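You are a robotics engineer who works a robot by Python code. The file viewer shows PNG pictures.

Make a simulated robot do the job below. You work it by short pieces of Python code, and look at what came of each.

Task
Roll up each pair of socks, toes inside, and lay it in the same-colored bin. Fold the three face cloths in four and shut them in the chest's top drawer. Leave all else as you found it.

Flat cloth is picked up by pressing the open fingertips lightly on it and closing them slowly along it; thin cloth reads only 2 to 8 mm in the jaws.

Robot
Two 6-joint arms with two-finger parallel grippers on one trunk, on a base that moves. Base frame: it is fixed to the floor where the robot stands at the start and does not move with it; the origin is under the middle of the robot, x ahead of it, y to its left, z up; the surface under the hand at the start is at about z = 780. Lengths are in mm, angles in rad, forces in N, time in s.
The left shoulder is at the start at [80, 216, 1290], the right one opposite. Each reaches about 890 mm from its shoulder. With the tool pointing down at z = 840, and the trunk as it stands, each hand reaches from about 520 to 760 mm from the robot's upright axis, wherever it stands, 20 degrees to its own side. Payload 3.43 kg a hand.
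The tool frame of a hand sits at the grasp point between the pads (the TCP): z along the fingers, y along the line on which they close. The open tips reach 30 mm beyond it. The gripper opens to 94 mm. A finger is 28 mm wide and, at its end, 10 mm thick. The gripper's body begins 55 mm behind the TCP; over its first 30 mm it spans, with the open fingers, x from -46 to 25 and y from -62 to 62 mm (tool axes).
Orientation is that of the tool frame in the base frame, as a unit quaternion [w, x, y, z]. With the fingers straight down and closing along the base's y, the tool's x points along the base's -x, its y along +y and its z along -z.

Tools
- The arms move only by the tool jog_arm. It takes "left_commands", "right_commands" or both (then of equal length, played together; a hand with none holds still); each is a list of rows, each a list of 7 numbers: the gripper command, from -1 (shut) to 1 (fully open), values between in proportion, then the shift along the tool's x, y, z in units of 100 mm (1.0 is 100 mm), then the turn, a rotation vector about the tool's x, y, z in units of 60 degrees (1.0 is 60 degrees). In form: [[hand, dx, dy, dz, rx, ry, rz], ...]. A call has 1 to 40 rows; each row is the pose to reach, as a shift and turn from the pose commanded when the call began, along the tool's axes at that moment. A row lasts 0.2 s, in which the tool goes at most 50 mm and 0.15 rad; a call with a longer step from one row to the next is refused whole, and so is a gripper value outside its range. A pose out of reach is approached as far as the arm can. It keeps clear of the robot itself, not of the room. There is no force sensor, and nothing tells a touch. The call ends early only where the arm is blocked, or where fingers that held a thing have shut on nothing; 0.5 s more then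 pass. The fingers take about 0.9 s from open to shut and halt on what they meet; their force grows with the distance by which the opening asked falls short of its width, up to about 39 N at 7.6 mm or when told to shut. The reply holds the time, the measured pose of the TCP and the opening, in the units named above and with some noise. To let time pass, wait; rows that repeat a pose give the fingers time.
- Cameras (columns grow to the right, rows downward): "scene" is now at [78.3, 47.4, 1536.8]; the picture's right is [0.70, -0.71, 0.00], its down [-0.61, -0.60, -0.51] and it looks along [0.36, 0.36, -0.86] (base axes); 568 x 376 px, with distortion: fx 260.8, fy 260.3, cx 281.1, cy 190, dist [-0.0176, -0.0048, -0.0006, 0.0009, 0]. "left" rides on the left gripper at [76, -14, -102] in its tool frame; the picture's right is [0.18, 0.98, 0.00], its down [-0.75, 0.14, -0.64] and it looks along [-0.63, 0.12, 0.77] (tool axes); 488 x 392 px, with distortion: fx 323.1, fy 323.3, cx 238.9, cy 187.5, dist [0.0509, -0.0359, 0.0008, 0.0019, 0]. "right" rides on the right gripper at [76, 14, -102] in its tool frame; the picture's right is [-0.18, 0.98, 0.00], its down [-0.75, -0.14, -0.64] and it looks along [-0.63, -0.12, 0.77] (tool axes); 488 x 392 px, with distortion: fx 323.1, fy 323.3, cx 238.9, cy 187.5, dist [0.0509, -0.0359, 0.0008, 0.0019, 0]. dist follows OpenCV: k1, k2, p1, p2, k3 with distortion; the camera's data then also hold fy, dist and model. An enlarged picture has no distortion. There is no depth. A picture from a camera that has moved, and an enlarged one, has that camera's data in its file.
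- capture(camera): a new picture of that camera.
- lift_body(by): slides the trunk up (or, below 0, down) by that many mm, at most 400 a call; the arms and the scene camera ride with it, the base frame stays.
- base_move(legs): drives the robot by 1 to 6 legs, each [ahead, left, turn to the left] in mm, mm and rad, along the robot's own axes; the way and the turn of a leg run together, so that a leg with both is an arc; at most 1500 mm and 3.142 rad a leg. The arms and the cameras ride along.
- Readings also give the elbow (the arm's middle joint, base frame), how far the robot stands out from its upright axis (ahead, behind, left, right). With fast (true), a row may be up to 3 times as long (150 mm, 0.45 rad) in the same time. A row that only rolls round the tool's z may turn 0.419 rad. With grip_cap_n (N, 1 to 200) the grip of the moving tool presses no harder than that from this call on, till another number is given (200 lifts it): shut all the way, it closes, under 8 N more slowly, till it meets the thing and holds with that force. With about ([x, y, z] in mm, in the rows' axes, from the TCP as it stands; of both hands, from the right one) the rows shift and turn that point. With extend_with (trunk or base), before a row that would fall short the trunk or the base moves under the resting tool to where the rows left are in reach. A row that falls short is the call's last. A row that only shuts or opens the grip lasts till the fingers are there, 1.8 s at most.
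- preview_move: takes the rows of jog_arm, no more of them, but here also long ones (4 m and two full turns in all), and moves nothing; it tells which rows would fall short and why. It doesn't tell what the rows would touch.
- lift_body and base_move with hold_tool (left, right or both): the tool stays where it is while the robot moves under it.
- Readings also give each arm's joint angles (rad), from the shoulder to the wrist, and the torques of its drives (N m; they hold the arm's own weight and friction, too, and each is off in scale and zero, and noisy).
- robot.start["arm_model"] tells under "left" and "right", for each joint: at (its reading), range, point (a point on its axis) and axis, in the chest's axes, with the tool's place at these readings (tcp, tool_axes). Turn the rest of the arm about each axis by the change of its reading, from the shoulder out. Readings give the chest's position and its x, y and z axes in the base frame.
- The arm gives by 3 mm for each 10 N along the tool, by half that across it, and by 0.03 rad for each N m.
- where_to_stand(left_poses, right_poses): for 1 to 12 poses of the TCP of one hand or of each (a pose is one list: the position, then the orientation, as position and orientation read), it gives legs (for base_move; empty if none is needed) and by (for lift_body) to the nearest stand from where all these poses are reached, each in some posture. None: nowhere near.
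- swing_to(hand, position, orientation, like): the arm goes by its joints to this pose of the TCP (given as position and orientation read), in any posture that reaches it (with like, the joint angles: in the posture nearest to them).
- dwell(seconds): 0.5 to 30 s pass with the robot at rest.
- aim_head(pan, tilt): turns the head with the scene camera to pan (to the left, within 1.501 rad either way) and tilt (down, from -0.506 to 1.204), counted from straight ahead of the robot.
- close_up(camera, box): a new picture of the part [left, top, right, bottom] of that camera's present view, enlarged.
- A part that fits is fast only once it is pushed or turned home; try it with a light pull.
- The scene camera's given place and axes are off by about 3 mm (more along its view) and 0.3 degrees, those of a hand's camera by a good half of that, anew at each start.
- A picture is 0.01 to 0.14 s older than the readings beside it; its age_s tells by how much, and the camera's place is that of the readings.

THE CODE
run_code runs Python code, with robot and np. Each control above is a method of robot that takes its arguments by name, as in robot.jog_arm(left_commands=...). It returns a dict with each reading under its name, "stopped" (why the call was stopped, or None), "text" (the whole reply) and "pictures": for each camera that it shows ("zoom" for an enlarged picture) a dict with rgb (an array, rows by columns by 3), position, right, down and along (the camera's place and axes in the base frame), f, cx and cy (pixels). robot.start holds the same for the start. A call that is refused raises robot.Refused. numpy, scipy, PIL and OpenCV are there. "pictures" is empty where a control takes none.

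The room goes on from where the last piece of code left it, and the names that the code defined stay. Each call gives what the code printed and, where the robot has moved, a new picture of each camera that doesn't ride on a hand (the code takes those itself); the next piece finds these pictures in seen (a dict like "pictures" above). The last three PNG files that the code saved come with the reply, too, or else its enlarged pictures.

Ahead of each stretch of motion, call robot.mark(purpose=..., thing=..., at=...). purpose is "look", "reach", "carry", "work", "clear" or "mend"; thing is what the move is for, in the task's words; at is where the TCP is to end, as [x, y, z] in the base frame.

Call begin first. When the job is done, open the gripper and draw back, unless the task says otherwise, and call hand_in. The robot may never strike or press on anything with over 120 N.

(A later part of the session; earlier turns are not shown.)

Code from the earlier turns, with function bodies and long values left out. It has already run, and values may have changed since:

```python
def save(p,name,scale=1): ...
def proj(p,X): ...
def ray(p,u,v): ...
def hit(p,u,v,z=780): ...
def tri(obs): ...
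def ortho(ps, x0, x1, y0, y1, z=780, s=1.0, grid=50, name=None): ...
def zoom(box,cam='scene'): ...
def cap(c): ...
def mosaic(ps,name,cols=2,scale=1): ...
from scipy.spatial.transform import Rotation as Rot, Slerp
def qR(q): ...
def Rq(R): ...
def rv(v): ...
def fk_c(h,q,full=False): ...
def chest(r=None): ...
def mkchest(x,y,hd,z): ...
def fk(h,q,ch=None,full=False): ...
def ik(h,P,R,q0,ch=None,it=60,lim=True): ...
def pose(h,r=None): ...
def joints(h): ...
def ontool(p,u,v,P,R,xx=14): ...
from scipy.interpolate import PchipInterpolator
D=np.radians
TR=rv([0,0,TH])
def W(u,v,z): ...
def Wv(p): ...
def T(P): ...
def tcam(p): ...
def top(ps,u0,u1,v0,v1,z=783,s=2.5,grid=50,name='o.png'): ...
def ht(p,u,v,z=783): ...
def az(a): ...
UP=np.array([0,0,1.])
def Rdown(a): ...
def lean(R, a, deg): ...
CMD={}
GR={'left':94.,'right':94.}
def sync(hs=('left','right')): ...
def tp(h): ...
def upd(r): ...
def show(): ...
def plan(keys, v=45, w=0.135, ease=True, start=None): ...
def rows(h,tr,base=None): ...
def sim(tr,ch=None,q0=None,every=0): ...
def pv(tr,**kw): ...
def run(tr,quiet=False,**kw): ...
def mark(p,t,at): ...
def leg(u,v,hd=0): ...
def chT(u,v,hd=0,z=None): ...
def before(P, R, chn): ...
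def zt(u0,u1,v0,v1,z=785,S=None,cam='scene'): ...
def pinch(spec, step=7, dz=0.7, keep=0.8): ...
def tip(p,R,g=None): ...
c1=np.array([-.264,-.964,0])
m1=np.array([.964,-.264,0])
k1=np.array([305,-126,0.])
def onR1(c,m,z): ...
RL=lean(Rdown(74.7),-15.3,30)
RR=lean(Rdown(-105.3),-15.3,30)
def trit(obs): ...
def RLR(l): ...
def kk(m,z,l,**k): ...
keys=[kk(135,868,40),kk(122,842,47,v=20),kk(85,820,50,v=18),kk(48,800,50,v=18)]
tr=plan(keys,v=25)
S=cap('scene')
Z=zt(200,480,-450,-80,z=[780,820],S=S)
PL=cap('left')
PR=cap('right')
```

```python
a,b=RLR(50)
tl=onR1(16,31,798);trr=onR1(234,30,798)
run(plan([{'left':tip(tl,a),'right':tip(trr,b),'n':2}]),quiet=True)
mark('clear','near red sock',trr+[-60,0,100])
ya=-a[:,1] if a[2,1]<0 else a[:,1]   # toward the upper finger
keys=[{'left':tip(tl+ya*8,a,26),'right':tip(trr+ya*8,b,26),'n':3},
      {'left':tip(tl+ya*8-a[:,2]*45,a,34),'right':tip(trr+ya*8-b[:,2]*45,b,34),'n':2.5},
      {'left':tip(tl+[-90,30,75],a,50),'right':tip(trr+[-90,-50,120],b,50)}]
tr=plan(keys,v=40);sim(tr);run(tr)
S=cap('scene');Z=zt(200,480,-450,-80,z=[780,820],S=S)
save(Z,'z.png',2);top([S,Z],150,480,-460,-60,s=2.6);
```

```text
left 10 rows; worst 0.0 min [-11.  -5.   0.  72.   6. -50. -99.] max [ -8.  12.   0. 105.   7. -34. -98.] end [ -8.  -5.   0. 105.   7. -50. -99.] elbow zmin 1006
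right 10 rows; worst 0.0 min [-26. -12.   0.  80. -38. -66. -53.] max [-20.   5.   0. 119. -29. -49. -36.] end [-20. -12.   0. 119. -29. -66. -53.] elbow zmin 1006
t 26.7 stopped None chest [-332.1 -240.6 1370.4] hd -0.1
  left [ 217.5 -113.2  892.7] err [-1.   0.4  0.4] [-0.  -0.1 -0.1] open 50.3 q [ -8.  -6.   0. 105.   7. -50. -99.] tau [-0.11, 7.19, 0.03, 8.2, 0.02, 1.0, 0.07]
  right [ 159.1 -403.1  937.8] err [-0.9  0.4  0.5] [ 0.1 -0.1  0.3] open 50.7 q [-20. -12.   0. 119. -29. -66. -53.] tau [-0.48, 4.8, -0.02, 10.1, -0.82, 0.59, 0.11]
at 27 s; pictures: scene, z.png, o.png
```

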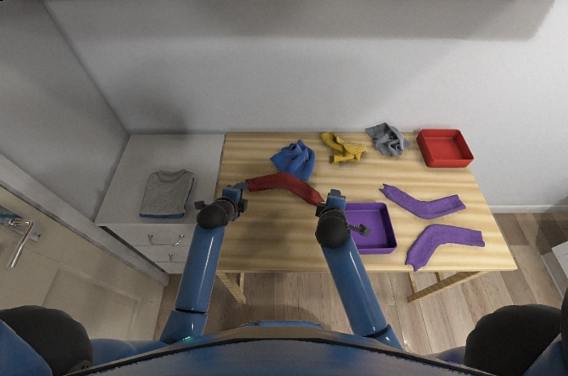

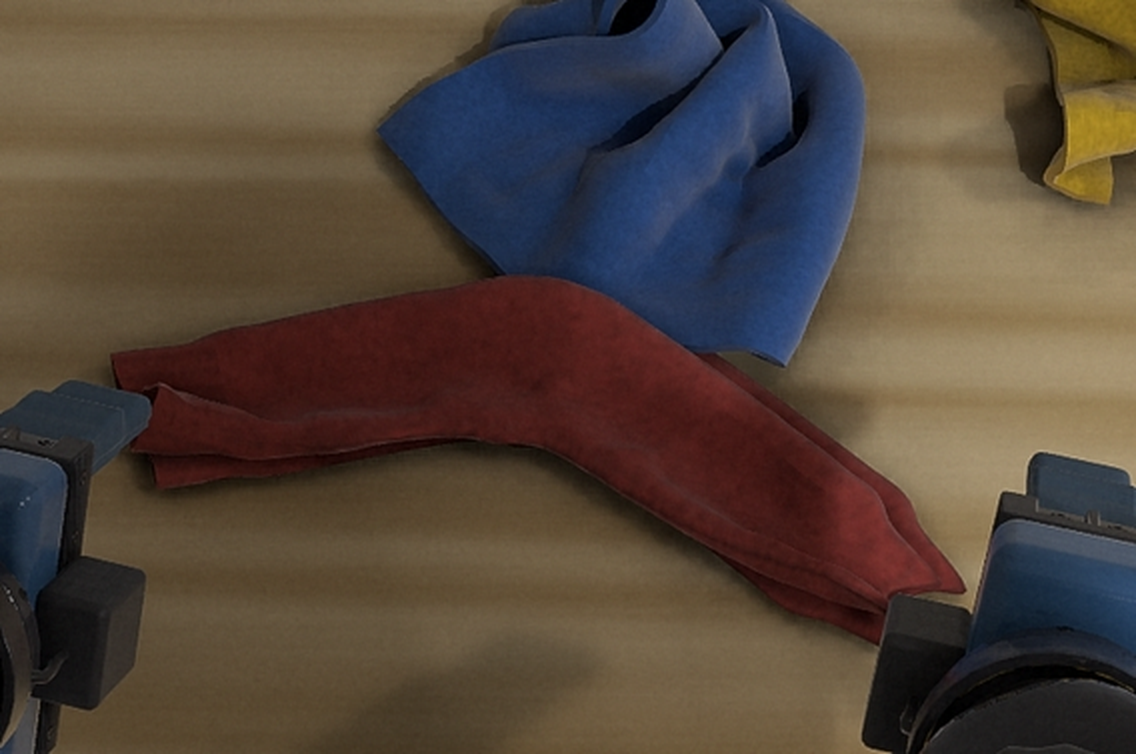

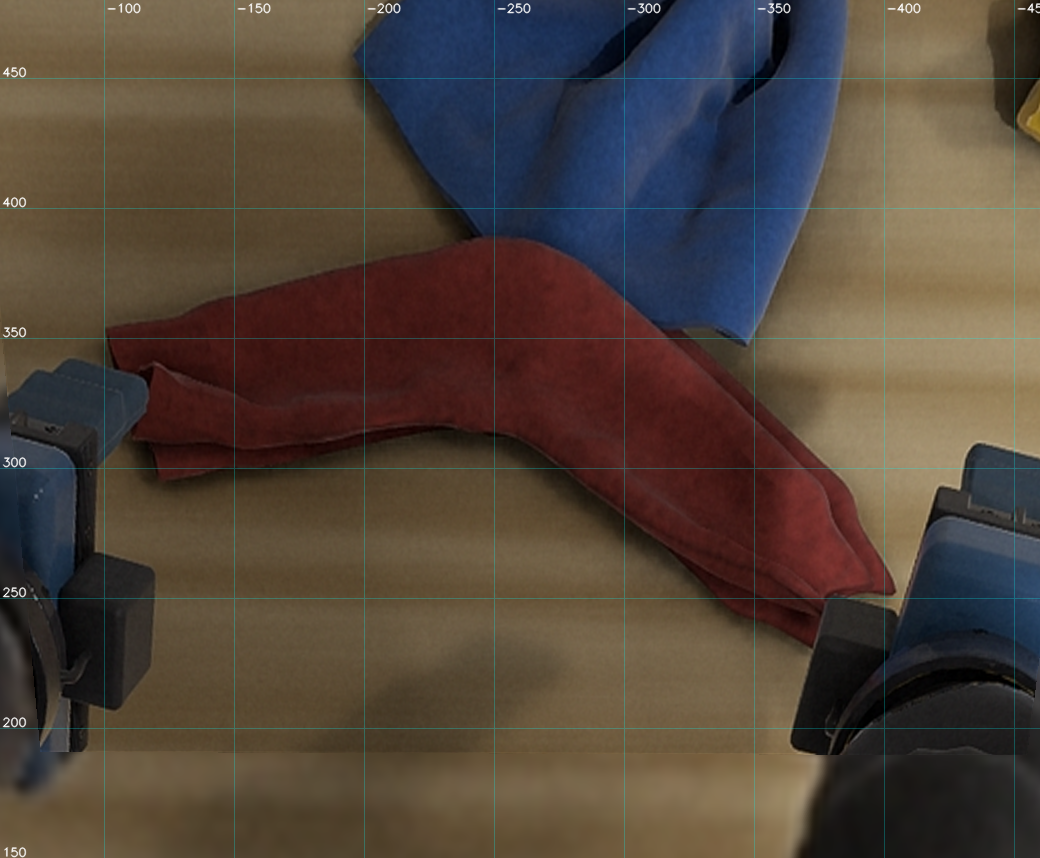

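```python
def Rside(h,al,roll=0):
    z=np.cos(D(al))*az(h)-np.sin(D(al))*UP;x=np.sin(D(al))*az(h)+np.cos(D(al))*UP
    R=np.stack([x,np.cross(z,x),z],1);return R@rv([0,0,D(roll)])
def fkt(h,q):
    P,R=fk(h,q);return T(P),TR.T@R
def azel(R): z=R[:,2];return np.degrees(np.arctan2(z[1],z[0])).round(),np.degrees(-np.arcsin(z[2])).round()
pin=np.array([292.9,-355.9,0]);hA=-67;g0=80
RA=rv(az(hA)*D(3.5))@Rside(hA,32)
def side_pose(pin,R,g,zc,sgn=1):
    # pin finger's lower tip corner at pin (height zc); sgn=+1: the pin finger is the -y one
    c=np.array([-14,-sgn*g/2,30.]);return np.array([pin[0],pin[1],zc])-R@c
Ppre=side_pose(pin,RA,g0,812)-az(hA)*8
P0_,R0_=CMD['left']
print(azel(R0_))
keys=[{'left':([215,-140,915],Rside(-22,38,-170),60),'right':([150,-480,965],None,70)},
      {'left':([220,-215,915],Rside(-38,35,-260),70),'right':([170,-530,975],lean(Rdown(-80),10,35),80)},
      {'left':([250,-310,875],Rside(-58,33,-335),80),'right':([190,-550,980],lean(Rdown(-60),20,25),80)},
      {'left':(Ppre,RA,g0)}]
tr=plan(keys,v=45,w=.26);q=sim(tr,every=2);print(Ppre)
r=pv(tr,fast=True)
```

```text
(np.float64(-15.0), np.float64(40.0))
left 0 [ 217.8 -114.3  895.4] [ -8.  -5.   0. 106.   8. -51. -92.] 0.0 elbow [-248.5  -25.8 1006.4]
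left 2 [ 215.9 -121.7  907. ] [ -8.  -5.   0. 108.  10. -53. -65.] 0.0 elbow [-247.5  -25.9 1006.4]
left 4 [ 215.1 -134.   914.2] [ -9.  -5.   0. 108.  12. -53. -37.] 0.0 elbow [-247.5  -26.  1006.4]
left 6 [ 215.2 -150.1  915. ] [-10.  -4.   0. 108.  15. -54. -10.] 0.0 elbow [-241.2  -27.1 1006.5]
left 8 [ 216.6 -175.   915. ] [-11.  -2.   0. 106.  19. -56.  16.] 0.0 elbow [-230.5  -29.5 1007. ]
left 10 [ 219.1 -205.5  915. ] [-13.  -1.   0. 103.  24. -53.  42.] 0.0 elbow [-222.8  -32.2 1007.6]
left 12 [ 227.7 -239.5  910.6] [-15.   3.   0.  98.  28. -55.  67.] 0.0 elbow [-197.3  -40.3 1010.8]
left 14 [ 245.2 -280.9  891.7] [-17.   9.   0.  86.  37. -53.  88.] 0.0 elbow [-159.6  -53.5 1019.3]
left 16 [ 247.6 -332.4  854.6] [-20.  16.   0.  69.  50. -48. 103.] 0.0 elbow [-126.2  -71.5 1031.8]
left 18 rows; worst 0.0 min [-21.  -5.   0.  62.   8. -56. -92.] max [ -8.  18.   0. 108.  55. -46. 105.] end [-21.  18.   0.  62.  55. -46. 105.] elbow zmin 1006
right 0 [ 157.9 -411.8  940.7] [-19. -12.   0. 120. -28. -66. -55.] 0.0 elbow [-290.8 -469.2 1008.5]
right 2 [ 152.3 -443.2  953. ] [-12. -14.   0. 124. -23. -65. -62.] 0.0 elbow [-303.  -467.4 1009.9]
right 4 [ 150.2 -470.2  962.3] [ -6. -15.   0. 126. -18. -65. -68.] 0.0 elbow [-308.  -462.7 1010.5]
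right 6 [ 151.4 -492.1  967.7] [  2. -13.   0. 128.  -7. -68. -82.] 0.0 elbow [-300.2 -455.2 1009.3]
right 8 [ 158.4 -511.1  971.4] [ 10.  -9.   0. 127.   5. -77. -98.] 0.0 elbow [-270.7 -453.3 1006.7]
right 10 [ 167.6 -526.4  974.2] [  16.   -3.    0.  124.   13.  -87. -110.] 0.0 elbow [-233.6 -462.  1006.8]
right 12 [ 177.1 -538.3  977. ] [  18.    3.    0.  120.   16.  -94. -119.] 0.0 elbow [-201.7 -473.3 1010.3]
right 14 [ 187.5 -547.9  979.5] [  19.    8.    0.  116.   16. -100. -128.] 0.0 elbow [-173.1 -483.9 1016.2]
right 16 [ 190. -550.  980.] [  19.   10.    0.  114.   16. -103. -132.] 0.0 elbow [-160.5 -488.  1019.6]
right 18 rows; worst 0.0 min [ -19.  -15.    0.  114.  -28. -103. -132.] max [ 19.  10.   0. 128.  16. -65. -55.] end [  19.   10.    0.  114.   16. -103. -132.] elbow zmin 1006
[ 244.4 -348.2  837.3]
every row is in reach
at 27 s; pictures: scene
```

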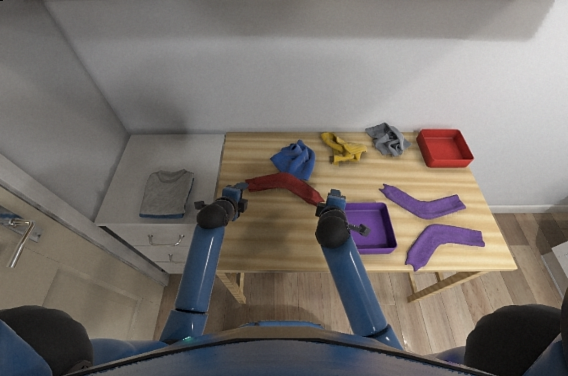

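```python
RW=lean(Rdown(-100),80,35)
keys=[{'left':([215,-140,915],Rside(-22,38,-170),60),'right':([175,-470,960],Slerp([0,1],Rot.from_matrix([CMD['right'][1],RW]))(.35).as_matrix(),70)},
      {'left':([220,-215,915],Rside(-38,35,-260),70),'right':([205,-510,970],Slerp([0,1],Rot.from_matrix([CMD['right'][1],RW]))(.75).as_matrix(),80)},
      {'left':([242,-310,875],Rside(-58,33,-335),80),'right':([215,-515,970],RW,90)},
      {'left':(Ppre,RA,g0),'n':2.5}]
tr=plan(keys,v=45,w=.24);q=sim(tr)
mark('reach','toes of the red socks',Ppre)
run(tr,fast=True)
PL=cap('left');PR=cap('right');S=cap('scene')
mosaic([PL,PR],'m1.png',2,1.5)
top([PL],180,380,-460,-260,z=785,s=4,grid=20);
```

```text
left 20 rows; worst 0.0 min [-21.  -5.   0.  62.   8. -56. -93.] max [ -8.  18.   0. 108.  55. -46. 105.] end [-21.  18.   0.  62.  55. -46. 105.] elbow zmin 1006
right 20 rows; worst 0.0 min [ -18.  -11.    0.   90.  -25. -115.  -86.] max [ 21.  22.   0. 123.  38. -67. -57.] end [  21.   22.    0.   90.   38. -115.  -85.] elbow zmin 1006
t 31.1 stopped None chest [-331.5 -240.7 1370.4] hd -0.1
  left [ 243.8 -347.7  837.3] err [-0.6  0.5  0. ] [-0.2  0.2  0. ] open 80.3 q [-21.  18.   0.  62.  55. -46. 105.] tau [0.17, 14.44, 0.06, 7.68, 0.76, 0.29, 0.03]
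  right [ 215.6 -514.1  970.5] err [0.6 0.9 0.5] [-0.   0.   0.3] open 90.9 q [  21.   23.    0.   90.   38. -115.  -85.] tau [0.02, 11.89, -0.14, 9.22, 0.73, 0.05, 0.06]
at 31 s; pictures: scene, m1.png, o.png
```

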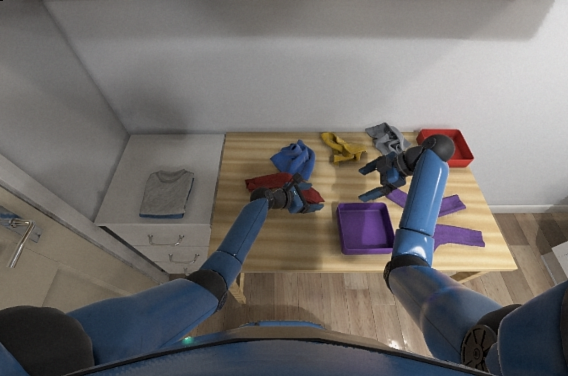

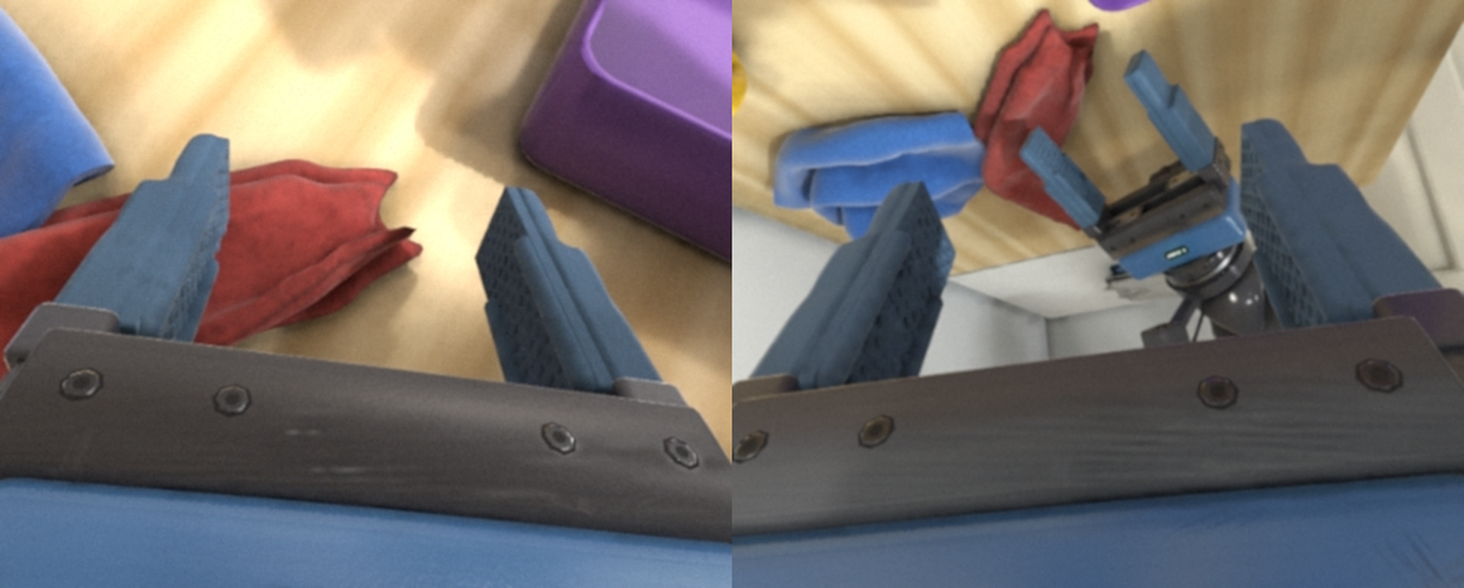

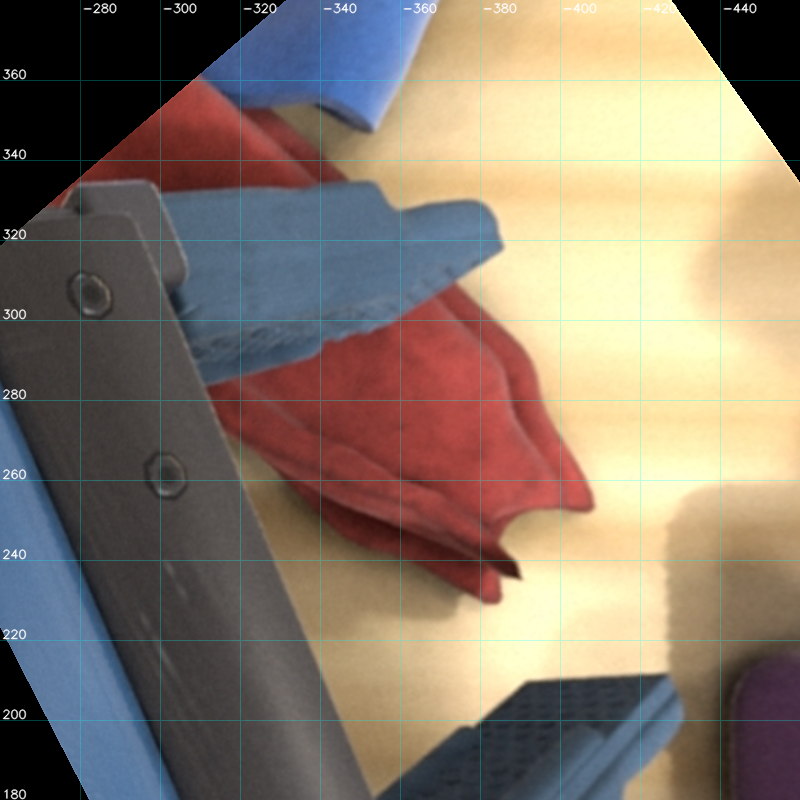

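```python
pin=np.array([289,-357,0.])
run(plan([{'left':(side_pose(pin,RA,g0,793),RA,g0),'n':1.5},{'left':(side_pose(pin,RA,g0,783),RA,g0),'n':2}]))
PL=cap('left');PR=cap('right')
mosaic([PL,PR],'m1.png',2,1.5)
```

```text
t 32.4 stopped None chest [-332.3 -240.4 1370.5] hd -0.1
  left [ 243.1 -356.5  810.2] err [-0.5  0.1  1.9] [-0.4  0.2 -0.2] open 80.3 q [-22.  21.   0.  53.  61. -41.  97.] tau [-0.06, 12.38, 0.03, 5.43, -0.03, 0.29, -0.11]
  right [ 215.1 -513.9  970.9] err [0.1 1.1 0.9] [-0.   0.   0.3] open 90.9 q [  21.   23.    0.   90.   38. -115.  -85.] tau [-0.1, 12.11, -0.3, 8.81, 0.72, 0.04, 0.02]
at 32 s; pictures: scene, m1.png
```

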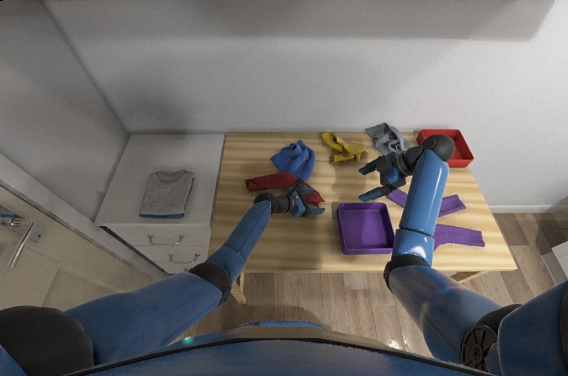

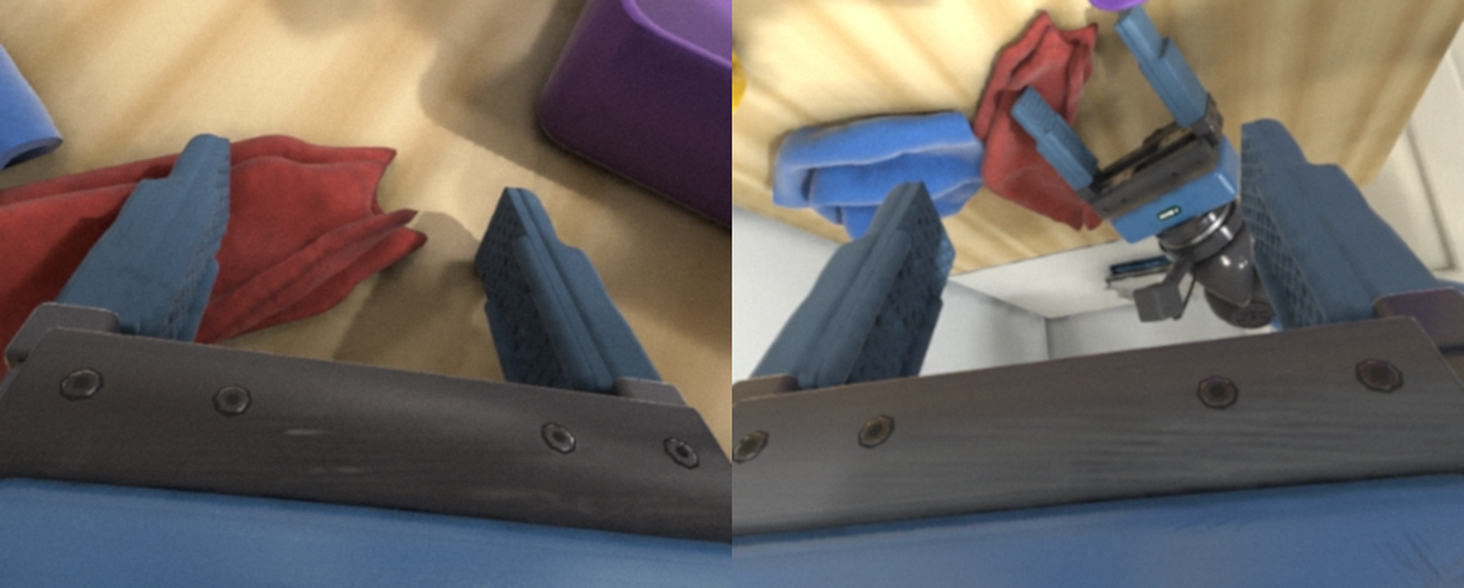

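```python
mark('work','toes of the red socks',CMD['left'][0]-RA[:,1]*33)
d=-RA[:,1].copy();d[2]*=.6
run(pinch({'left':d},step=8,dz=0,keep=.9))
PL=cap('left');PR=cap('right')
ZR=zoom([130,0,330,160],'right')
mosaic([PL,ZR],'m1.png',2,1.5)
```

```text
t 35.5 stopped None chest [-332.1 -240.7 1370.4] hd -0.1
  left [ 273.3 -343.8  810.8] err [-0.9 -0.1  1.3] [ 0.1 -0.2 -0.1] open 7.4 q [-19.  26.   0.  44.  64. -42.  91.] tau [0.78, 14.96, 0.04, 6.08, 0.38, 0.4, 0.09]
  right [ 214.9 -514.   970.6] err [-0.1  1.   0.6] [-0.   0.   0.3] open 90.9 q [  21.   23.    0.   90.   38. -115.  -85.] tau [-0.03, 12.16, -0.13, 9.17, 0.77, 0.0, 0.03]
at 36 s; pictures: scene, m1.png
```

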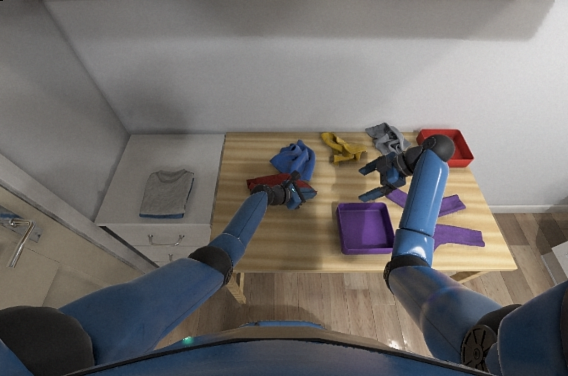

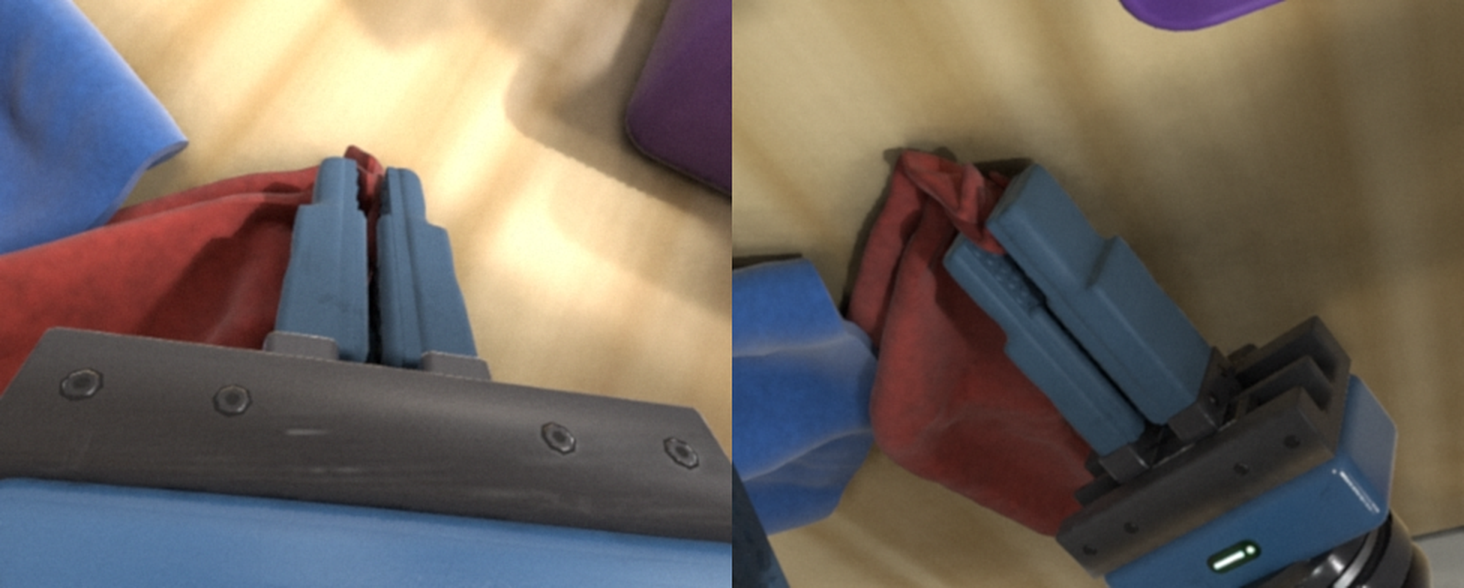

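```python
keys=[{'left':tip([300,-352,830],Rside(-62,27,8))},
      {'left':tip([315,-322,885],Rside(-50,12,45))},
      {'left':tip([320,-305,910],Rside(-42,3,120))}]
tr=plan(keys,v=30,w=.135);sim(tr,every=3)
mark('work','red socks',keys[-1]['left'][0])
run(tr)
def look(c,u0,u1,v0,v1,zs):
    return zt(u0,u1,v0,v1,z=zs,cam=c)
def lookat(c,P,rad,asp=1.25):
    S=cap(c);uv=proj(S,Wv(P))[0];d=np.linalg.norm(Wv(P)-S['position']);r=rad*S['f']/d
    h,w=S['rgb'].shape[:2];a=w/h
    x0=np.clip(uv[0]-r*a,0,max(0,w-2*r*a));y0=np.clip(uv[1]-r,0,max(0,h-2*r))
    return zoom([x0,y0,min(w,x0+2*r*a),min(h,y0+2*r)],c)
def views(P,rad=110,other='right',me='left'):
    a=lookat('scene',P,rad);b=lookat(other,P,rad);c=cap(me)
    mosaic([a,b,c],'m1.png',2,1.4);return a,b,c
V=views([320,-280,860])
```

```text
left 0 [ 280.3 -337.3  824.2] [-18.  25.   0.  47.  64. -43.  91.] 0.0 elbow [ -74.5  -85.2 1058.1]
left 3 [ 293.2 -312.3  871.6] [-16.  18.   0.  62.  68. -39.  75.] 0.0 elbow [-108.9  -67.9 1038.3]
left 6 [ 296.2 -298.9  892.1] [-16.  15.   0.  64.  85. -33.  42.] 0.0 elbow [-126.5  -61.5 1030.5]
left 9 [ 297.  -292.1  901.8] [-16.  13.   0.  67.  86. -29.  19.] 0.0 elbow [-137.6  -59.3 1026.4]
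left 12 [ 297.5 -287.2  908.6] [-17.  12.   0.  68.  93. -26. -10.] 0.0 elbow [-143.9  -58.2 1024.3]
left 15 [ 297.7 -285.   911.5] [-17.  12.   0.  66. 106. -26. -45.] 0.0 elbow [-144.5  -58.5 1024.1]
left 17 rows; worst 0.0 min [-18.  12.   0.  47.  64. -43. -51.] max [-16.  25.   0.  68. 108. -26.  91.] end [-17.  12.   0.  66. 108. -26. -51.] elbow zmin 1024
t 39.5 stopped None chest [-331.4 -240.7 1370.4] hd -0.1
  left [ 297.1 -284.6  911.5] err [-0.7  0.3 -0.1] [-0.2  0.2  0.2] open 7.0 q [-17.  12.   0.  66. 108. -26. -51.] tau [-0.26, 12.53, -0.09, 8.5, 0.5, -0.44, -0.04]
  right [ 215.4 -514.1  970.3] err [0.4 0.9 0.3] [-0.   0.   0.3] open 90.9 q [  21.   23.    0.   90.   38. -115.  -85.] tau [0.25, 12.22, -0.1, 9.09, 0.73, 0.03, 0.03]
at 40 s; pictures: scene, m1.png
```

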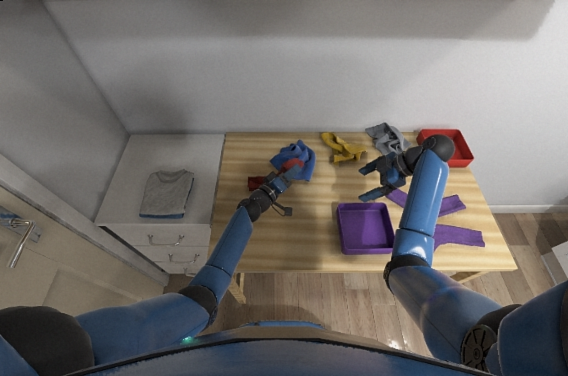

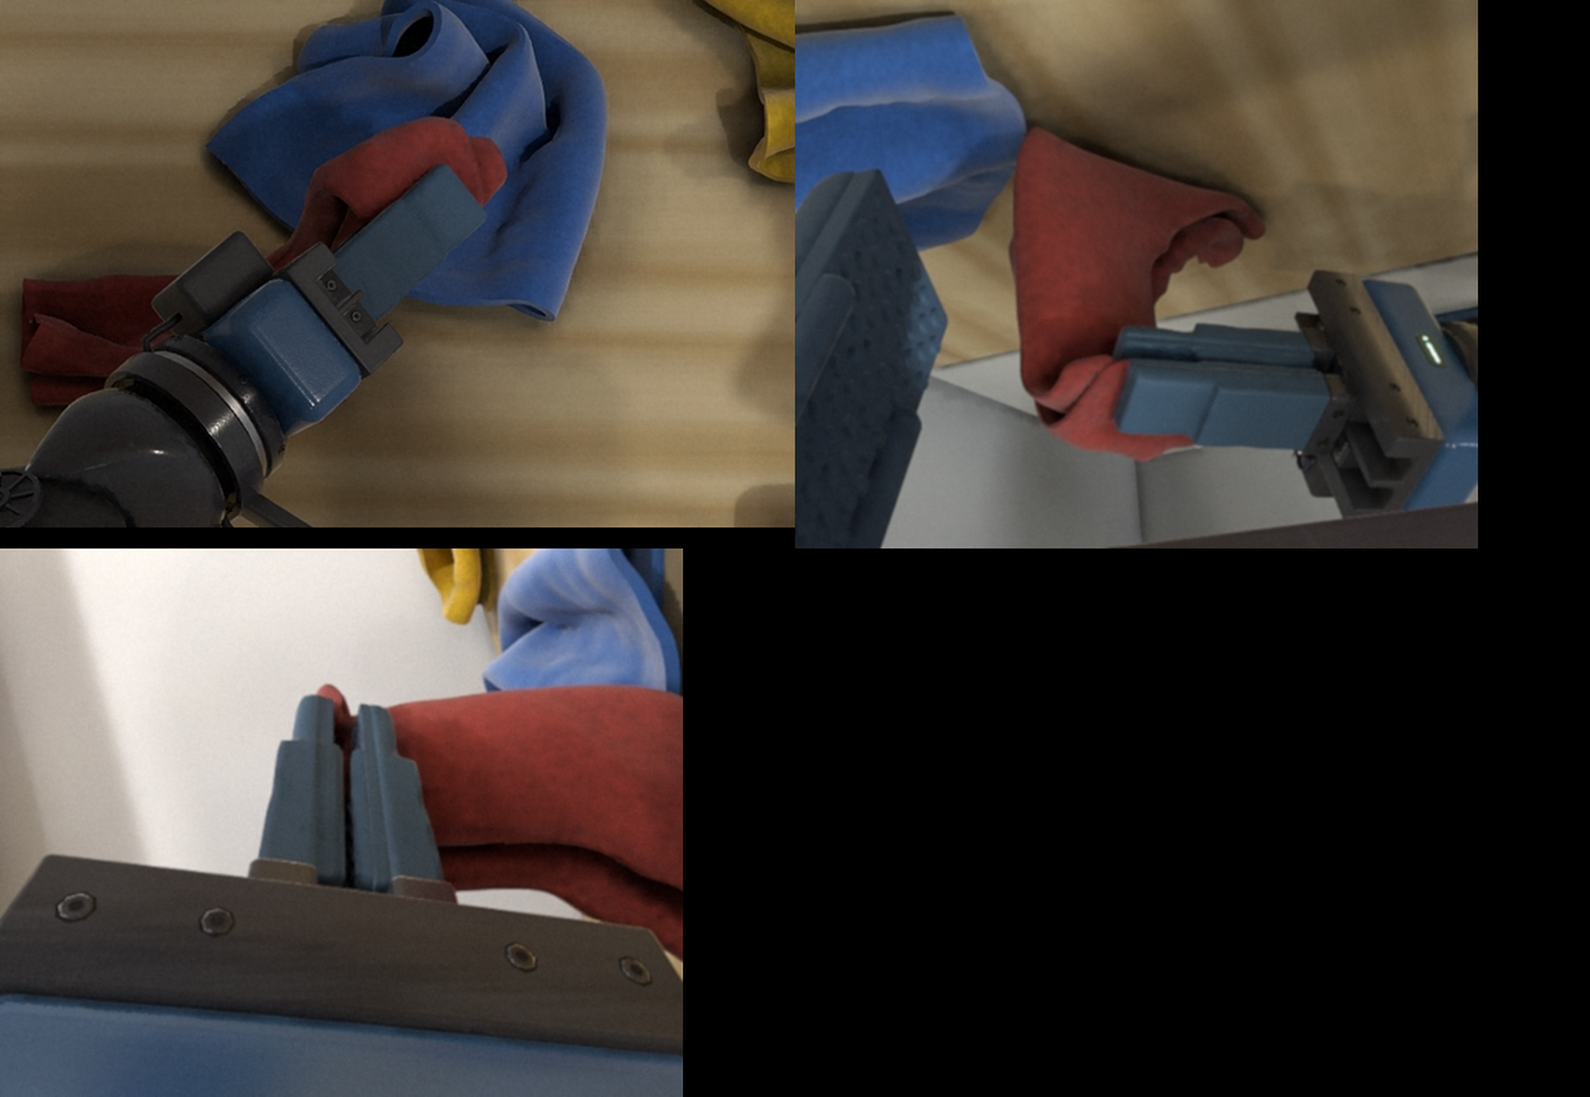

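```python
def wristpose(h,ptip,w,q0):
    q=np.array(q0,float);q[4:7]=w
    for k in range(30):
        P,R,pts,axs=fk(h,q,None,True);p=P+30*R[:,2];e=Wv(ptip)-p
        if np.linalg.norm(e)<.01:break
        J=np.cross(axs,p-pts).T[:,[0,1,3]];q[[0,1,3]]+=np.linalg.solve(J,e)
    return q
def wind(h,keys,deg=14,g=None):
    # keys: (tip position, [J5,J6,J7] in degrees); poses come from the arm model, tied to the present command
    P,R=CMD[h];q,_,_=ik(h,Wv(P),TR@R,joints(h))
    pts=[P+30*R[:,2]]+[np.array(k[0],float) for k in keys];ws=[np.degrees(q[4:7])]+[np.array(k[1],float) for k in keys]
    t=np.r_[0,np.cumsum([max(abs(b[0]-a[0])+abs(b[2]-a[2]),abs(b[1]-a[1])*3,1)/deg for a,b in zip(ws[:-1],ws[1:])])]
    N=int(np.ceil(t[-1]))+1;sp=np.ones(N);sp[0]=sp[-1]=.5;s=np.clip(np.cumsum(sp)/sp.sum()*t[-1],0,t[-1])
    Pp=PchipInterpolator(t,pts)(s);Ww=PchipInterpolator(t,ws)(s);tr=[]
    for p,w in zip(Pp,Ww):
        q=wristpose(h,p,D(w),q);P,R=fkt(h,q);tr.append((P,R,GR[h] if g is None else g))
    print('wind',N,'rows; az,el',[tuple(float(a) for a in azel(x[1])) for x in tr[::3]],'end q',np.degrees(q).round())
    return {h:tr}
tr=wind('left',[([322,-295,905],[70,-15,-150])])
sim(tr);pv(tr,fast=True)
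run(tr,fast=True)
V=views([320,-280,860])
```

```text
wind 11 rows; az,el [(-42.0, 4.0), (-40.0, 7.0), (-38.0, 9.0), (-35.0, 11.0)] end q [ -20.    9.    0.   75.   70.  -15. -150.]
left 11 rows; worst 0.0 min [ -20.    9.    0.   67.   70.  -26. -150.] max [-17.  12.   0.  75. 106. -15. -56.] end [ -20.    9.    0.   75.   70.  -15. -150.] elbow zmin 1019
every row is in reach
t 45.8 stopped None chest [-331.5 -240.8 1370.4] hd -0.1
  left [ 297.3 -278.1  910.2] err [-0.4  0.2 -0.5] [ 0.  -0.2 -0. ] open 6.6 q [ -20.    9.    0.   75.   71.  -15. -151.] tau [-0.36, 12.73, -0.09, 8.38, 0.26, 0.5, -0.03]
  right [ 215.4 -514.1  970.3] err [0.4 0.9 0.3] [-0.   0.   0.3] open 90.9 q [  21.   23.    0.   90.   38. -115.  -85.] tau [0.27, 11.98, -0.15, 9.14, 0.78, 0.02, 0.01]
at 46 s; pictures: scene, m1.png
```

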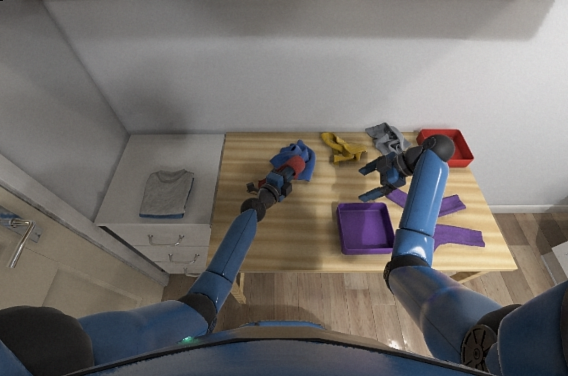

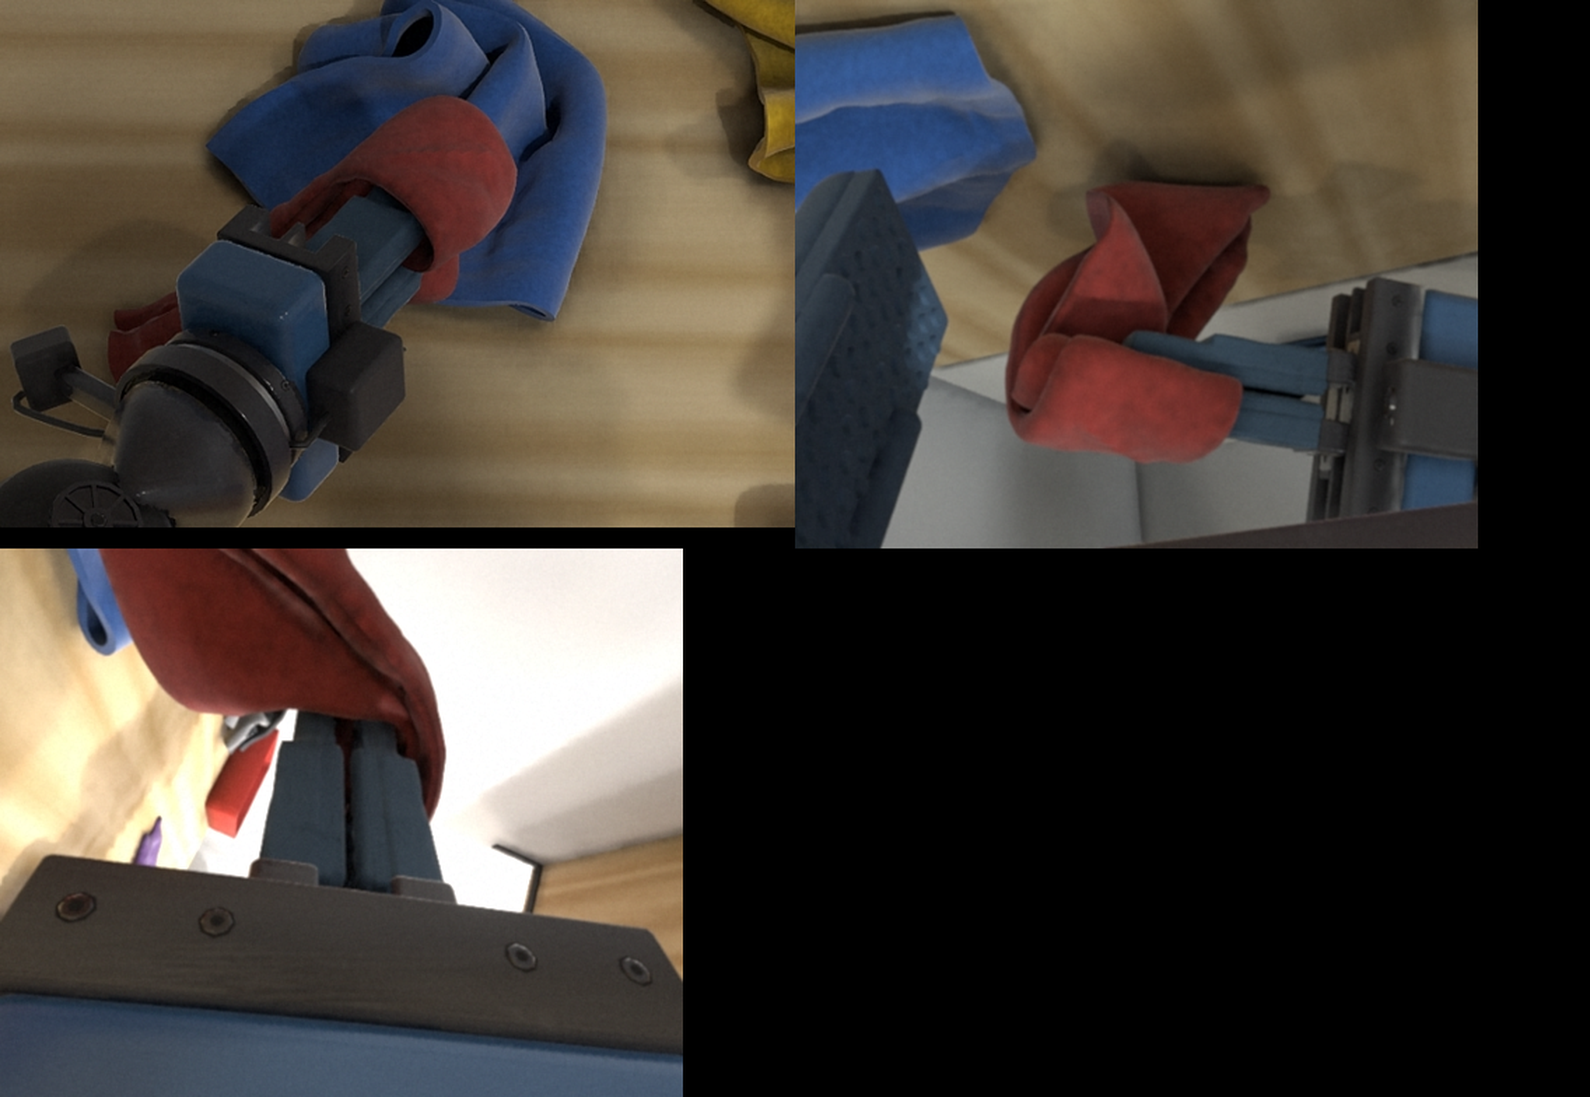

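```python
tr=wind('left',[([350,-315,915],[62,10,-150]),([362,-320,925],[0,16,-165])],deg=11)
sim(tr,every=1);pv(tr,fast=True);
```

```text
wind 15 rows; az,el [(-33.0, 10.0), (-25.0, 8.0), (-20.0, 6.0), (-19.0, 3.0), (-22.0, -0.0)] end q [ -26.   18.    0.   57.    0.   16. -165.]
left 0 [ 299.8 -280.9  911.1] [ -21.   10.    0.   74.   70.  -13. -150.] 0.0 elbow [-160.5  -60.1 1019.5]
left 1 [ 304.  -286.   912.2] [ -23.   10.    0.   73.   70.   -8. -150.] 0.0 elbow [-157.7  -64.6 1020.7]
left 2 [ 308.  -290.7  913.2] [ -24.   11.    0.   71.   69.   -3. -150.] 0.0 elbow [-154.2  -69.4 1022.2]
left 3 [ 311.7 -295.   914.2] [ -26.   12.    0.   70.   68.    1. -150.] 0.0 elbow [-150.3  -74.2 1024. ]
left 4 [ 315.2 -298.7  915.2] [ -27.   13.    0.   68.   66.    4. -150.] 0.0 elbow [-146.3  -79.  1025.9]
left 5 [ 318.3 -301.8  916.3] [ -28.   14.    0.   67.   65.    7. -150.] 0.0 elbow [-142.5  -83.2 1027.8]
left 6 [ 321.  -304.1  917.4] [ -28.   15.    0.   65.   63.    9. -150.] 0.0 elbow [-139.1  -86.7 1029.5]
left 7 [ 323.2 -305.6  918.5] [ -29.   15.    0.   64.   60.   11. -150.] 0.0 elbow [-136.3  -89.1 1030.8]
left 8 [ 325.4 -306.9  919.5] [ -29.   16.    0.   63.   56.   12. -151.] 0.0 elbow [-133.3  -91.3 1032.3]
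left 9 [ 327.5 -307.8  920.3] [ -29.   17.    0.   61.   49.   13. -153.] 0.0 elbow [-130.2  -92.9 1033.7]
left 10 [ 329.5 -308.4  921.1] [ -29.   17.    0.   60.   40.   14. -155.] 0.0 elbow [-127.   -93.8 1035. ]
left 11 [ 331.4 -308.5  921.9] [ -28.   18.    0.   59.   30.   15. -157.] 0.0 elbow [-123.9  -93.8 1036.2]
left 12 [ 333.  -308.2  922.7] [ -27.   18.    0.   58.   18.   16. -160.] 0.0 elbow [-121.   -92.8 1037.1]
left 13 [ 334.4 -307.5  923.8] [ -26.   18.    0.   57.    6.   16. -163.] 0.0 elbow [-118.7  -90.8 1037.6]
left 14 [ 335.  -307.   924.4] [ -26.   18.    0.   57.    0.   16. -165.] 0.0 elbow [-117.8  -89.5 1037.7]
left 15 rows; worst 0.0 min [ -29.   10.    0.   57.    0.  -13. -165.] max [ -21.   18.    0.   74.   70.   16. -150.] end [ -26.   18.    0.   57.    0.   16. -165.] elbow zmin 1019
every row is in reach
at 46 s; pictures: scene
```

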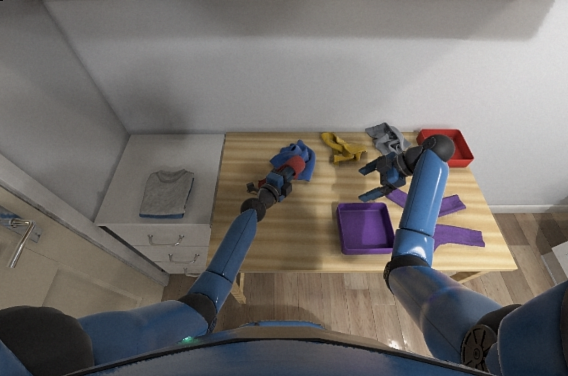

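```python
tr=wind('left',[([345,-320,915],[62,14,-150]),([355,-328,925],[5,36,-165])],deg=12)
sim(tr);pv(tr,fast=True);run(tr,fast=True)
V=views([340,-300,880])
```

```text
wind 15 rows; az,el [(-33.0, 10.0), (-27.0, 8.0), (-20.0, 6.0), (-16.0, 1.0), (-19.0, -7.0)] end q [ -27.   23.    0.   42.    5.   36. -165.]
left 15 rows; worst 0.0 min [ -32.   10.    0.   42.    5.  -13. -165.] max [ -21.   23.    0.   74.   70.   36. -150.] end [ -27.   23.    0.   42.    5.   36. -165.] elbow zmin 1019
every row is in reach
t 49.7 stopped None chest [-331.6 -240.9 1370.4] hd -0.1
  left [ 327.3 -315.6  919.3] err [-0.9  0.2 -0.2] [-0.2  0.  -0.3] open 6.6 q [ -27.   23.    0.   42.    4.   36. -164.] tau [-0.36, 15.08, -0.02, 7.81, -0.07, 1.15, 0.05]
  right [ 215.3 -514.2  970.3] err [0.3 0.8 0.3] [-0.   0.   0.3] open 90.9 q [  21.   23.    0.   90.   38. -115.  -85.] tau [-0.14, 12.18, 0.12, 9.24, 0.76, 0.0, 0.04]
at 50 s; pictures: scene, m1.png
```

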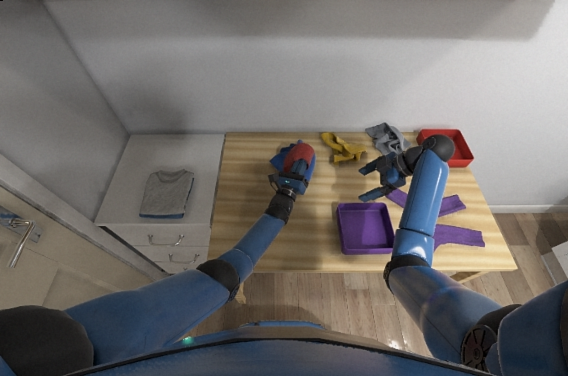

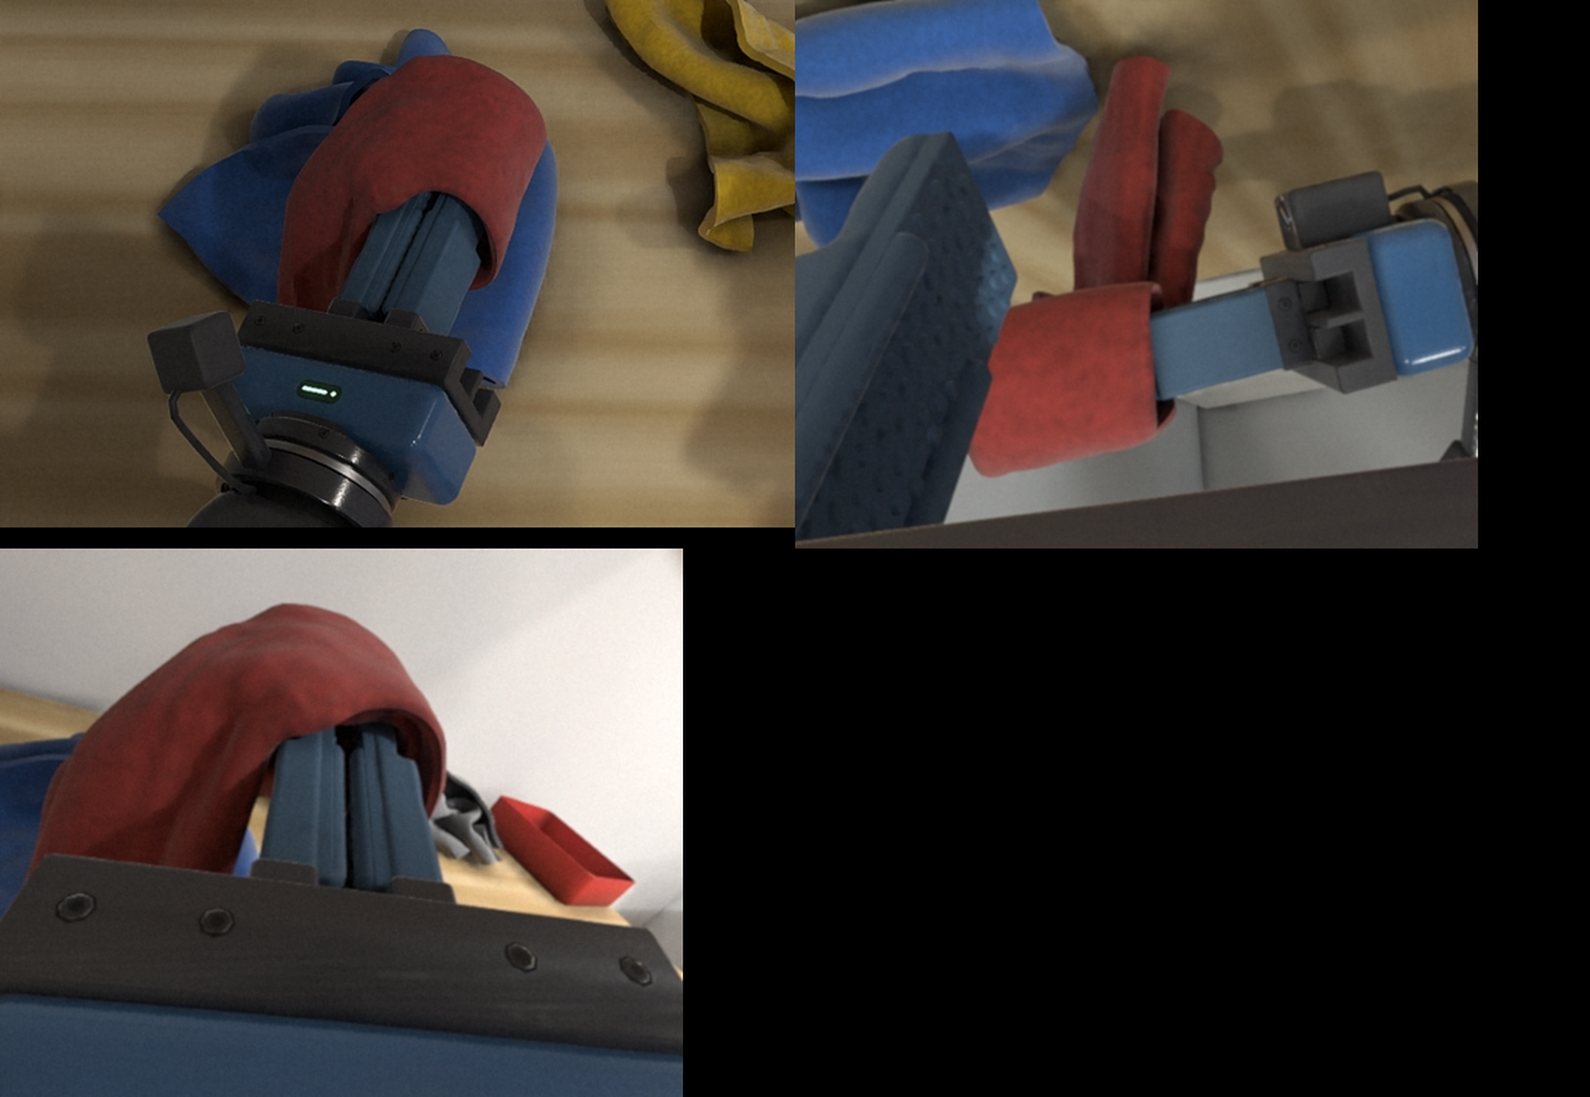

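```python
tr=wind('left',[([325,-315,925],[-45,24,-168]),([295,-300,925],[-95,10,-169])],deg=12)
sim(tr);pv(tr,fast=True);run(tr,fast=True)
V=views([295,-290,890],90)
```

```text
wind 10 rows; az,el [(-27.0, -10.0), (-36.0, -6.0), (-37.0, 2.0), (-33.0, 6.0)] end q [ -23.    5.    0.   80.  -95.   10. -169.]
left 10 rows; worst 0.0 min [ -26.    5.    0.   44.  -95.   10. -169.] max [ -20.   22.    0.   80.   -0.   35. -165.] end [ -23.    5.    0.   80.  -95.   10. -169.] elbow zmin 1012
every row is in reach
t 56.0 stopped None chest [-331.4 -240.8 1370.4] hd -0.1
  left [ 269.2 -283.6  928.4] err [-0.7  0.2  0.4] [ 0.1 -0.1  0.1] open 6.6 q [ -23.    5.    0.   81.  -95.   10. -169.] tau [0.0, 10.38, 0.09, 8.64, 0.09, 0.04, 0.08]
  right [ 215.4 -514.1  970.3] err [0.4 0.9 0.3] [-0.   0.   0.3] open 90.9 q [  21.   23.    0.   90.   38. -115.  -85.] tau [0.02, 11.98, -0.22, 9.33, 0.77, 0.07, 0.05]
at 56 s; pictures: scene, m1.png
```

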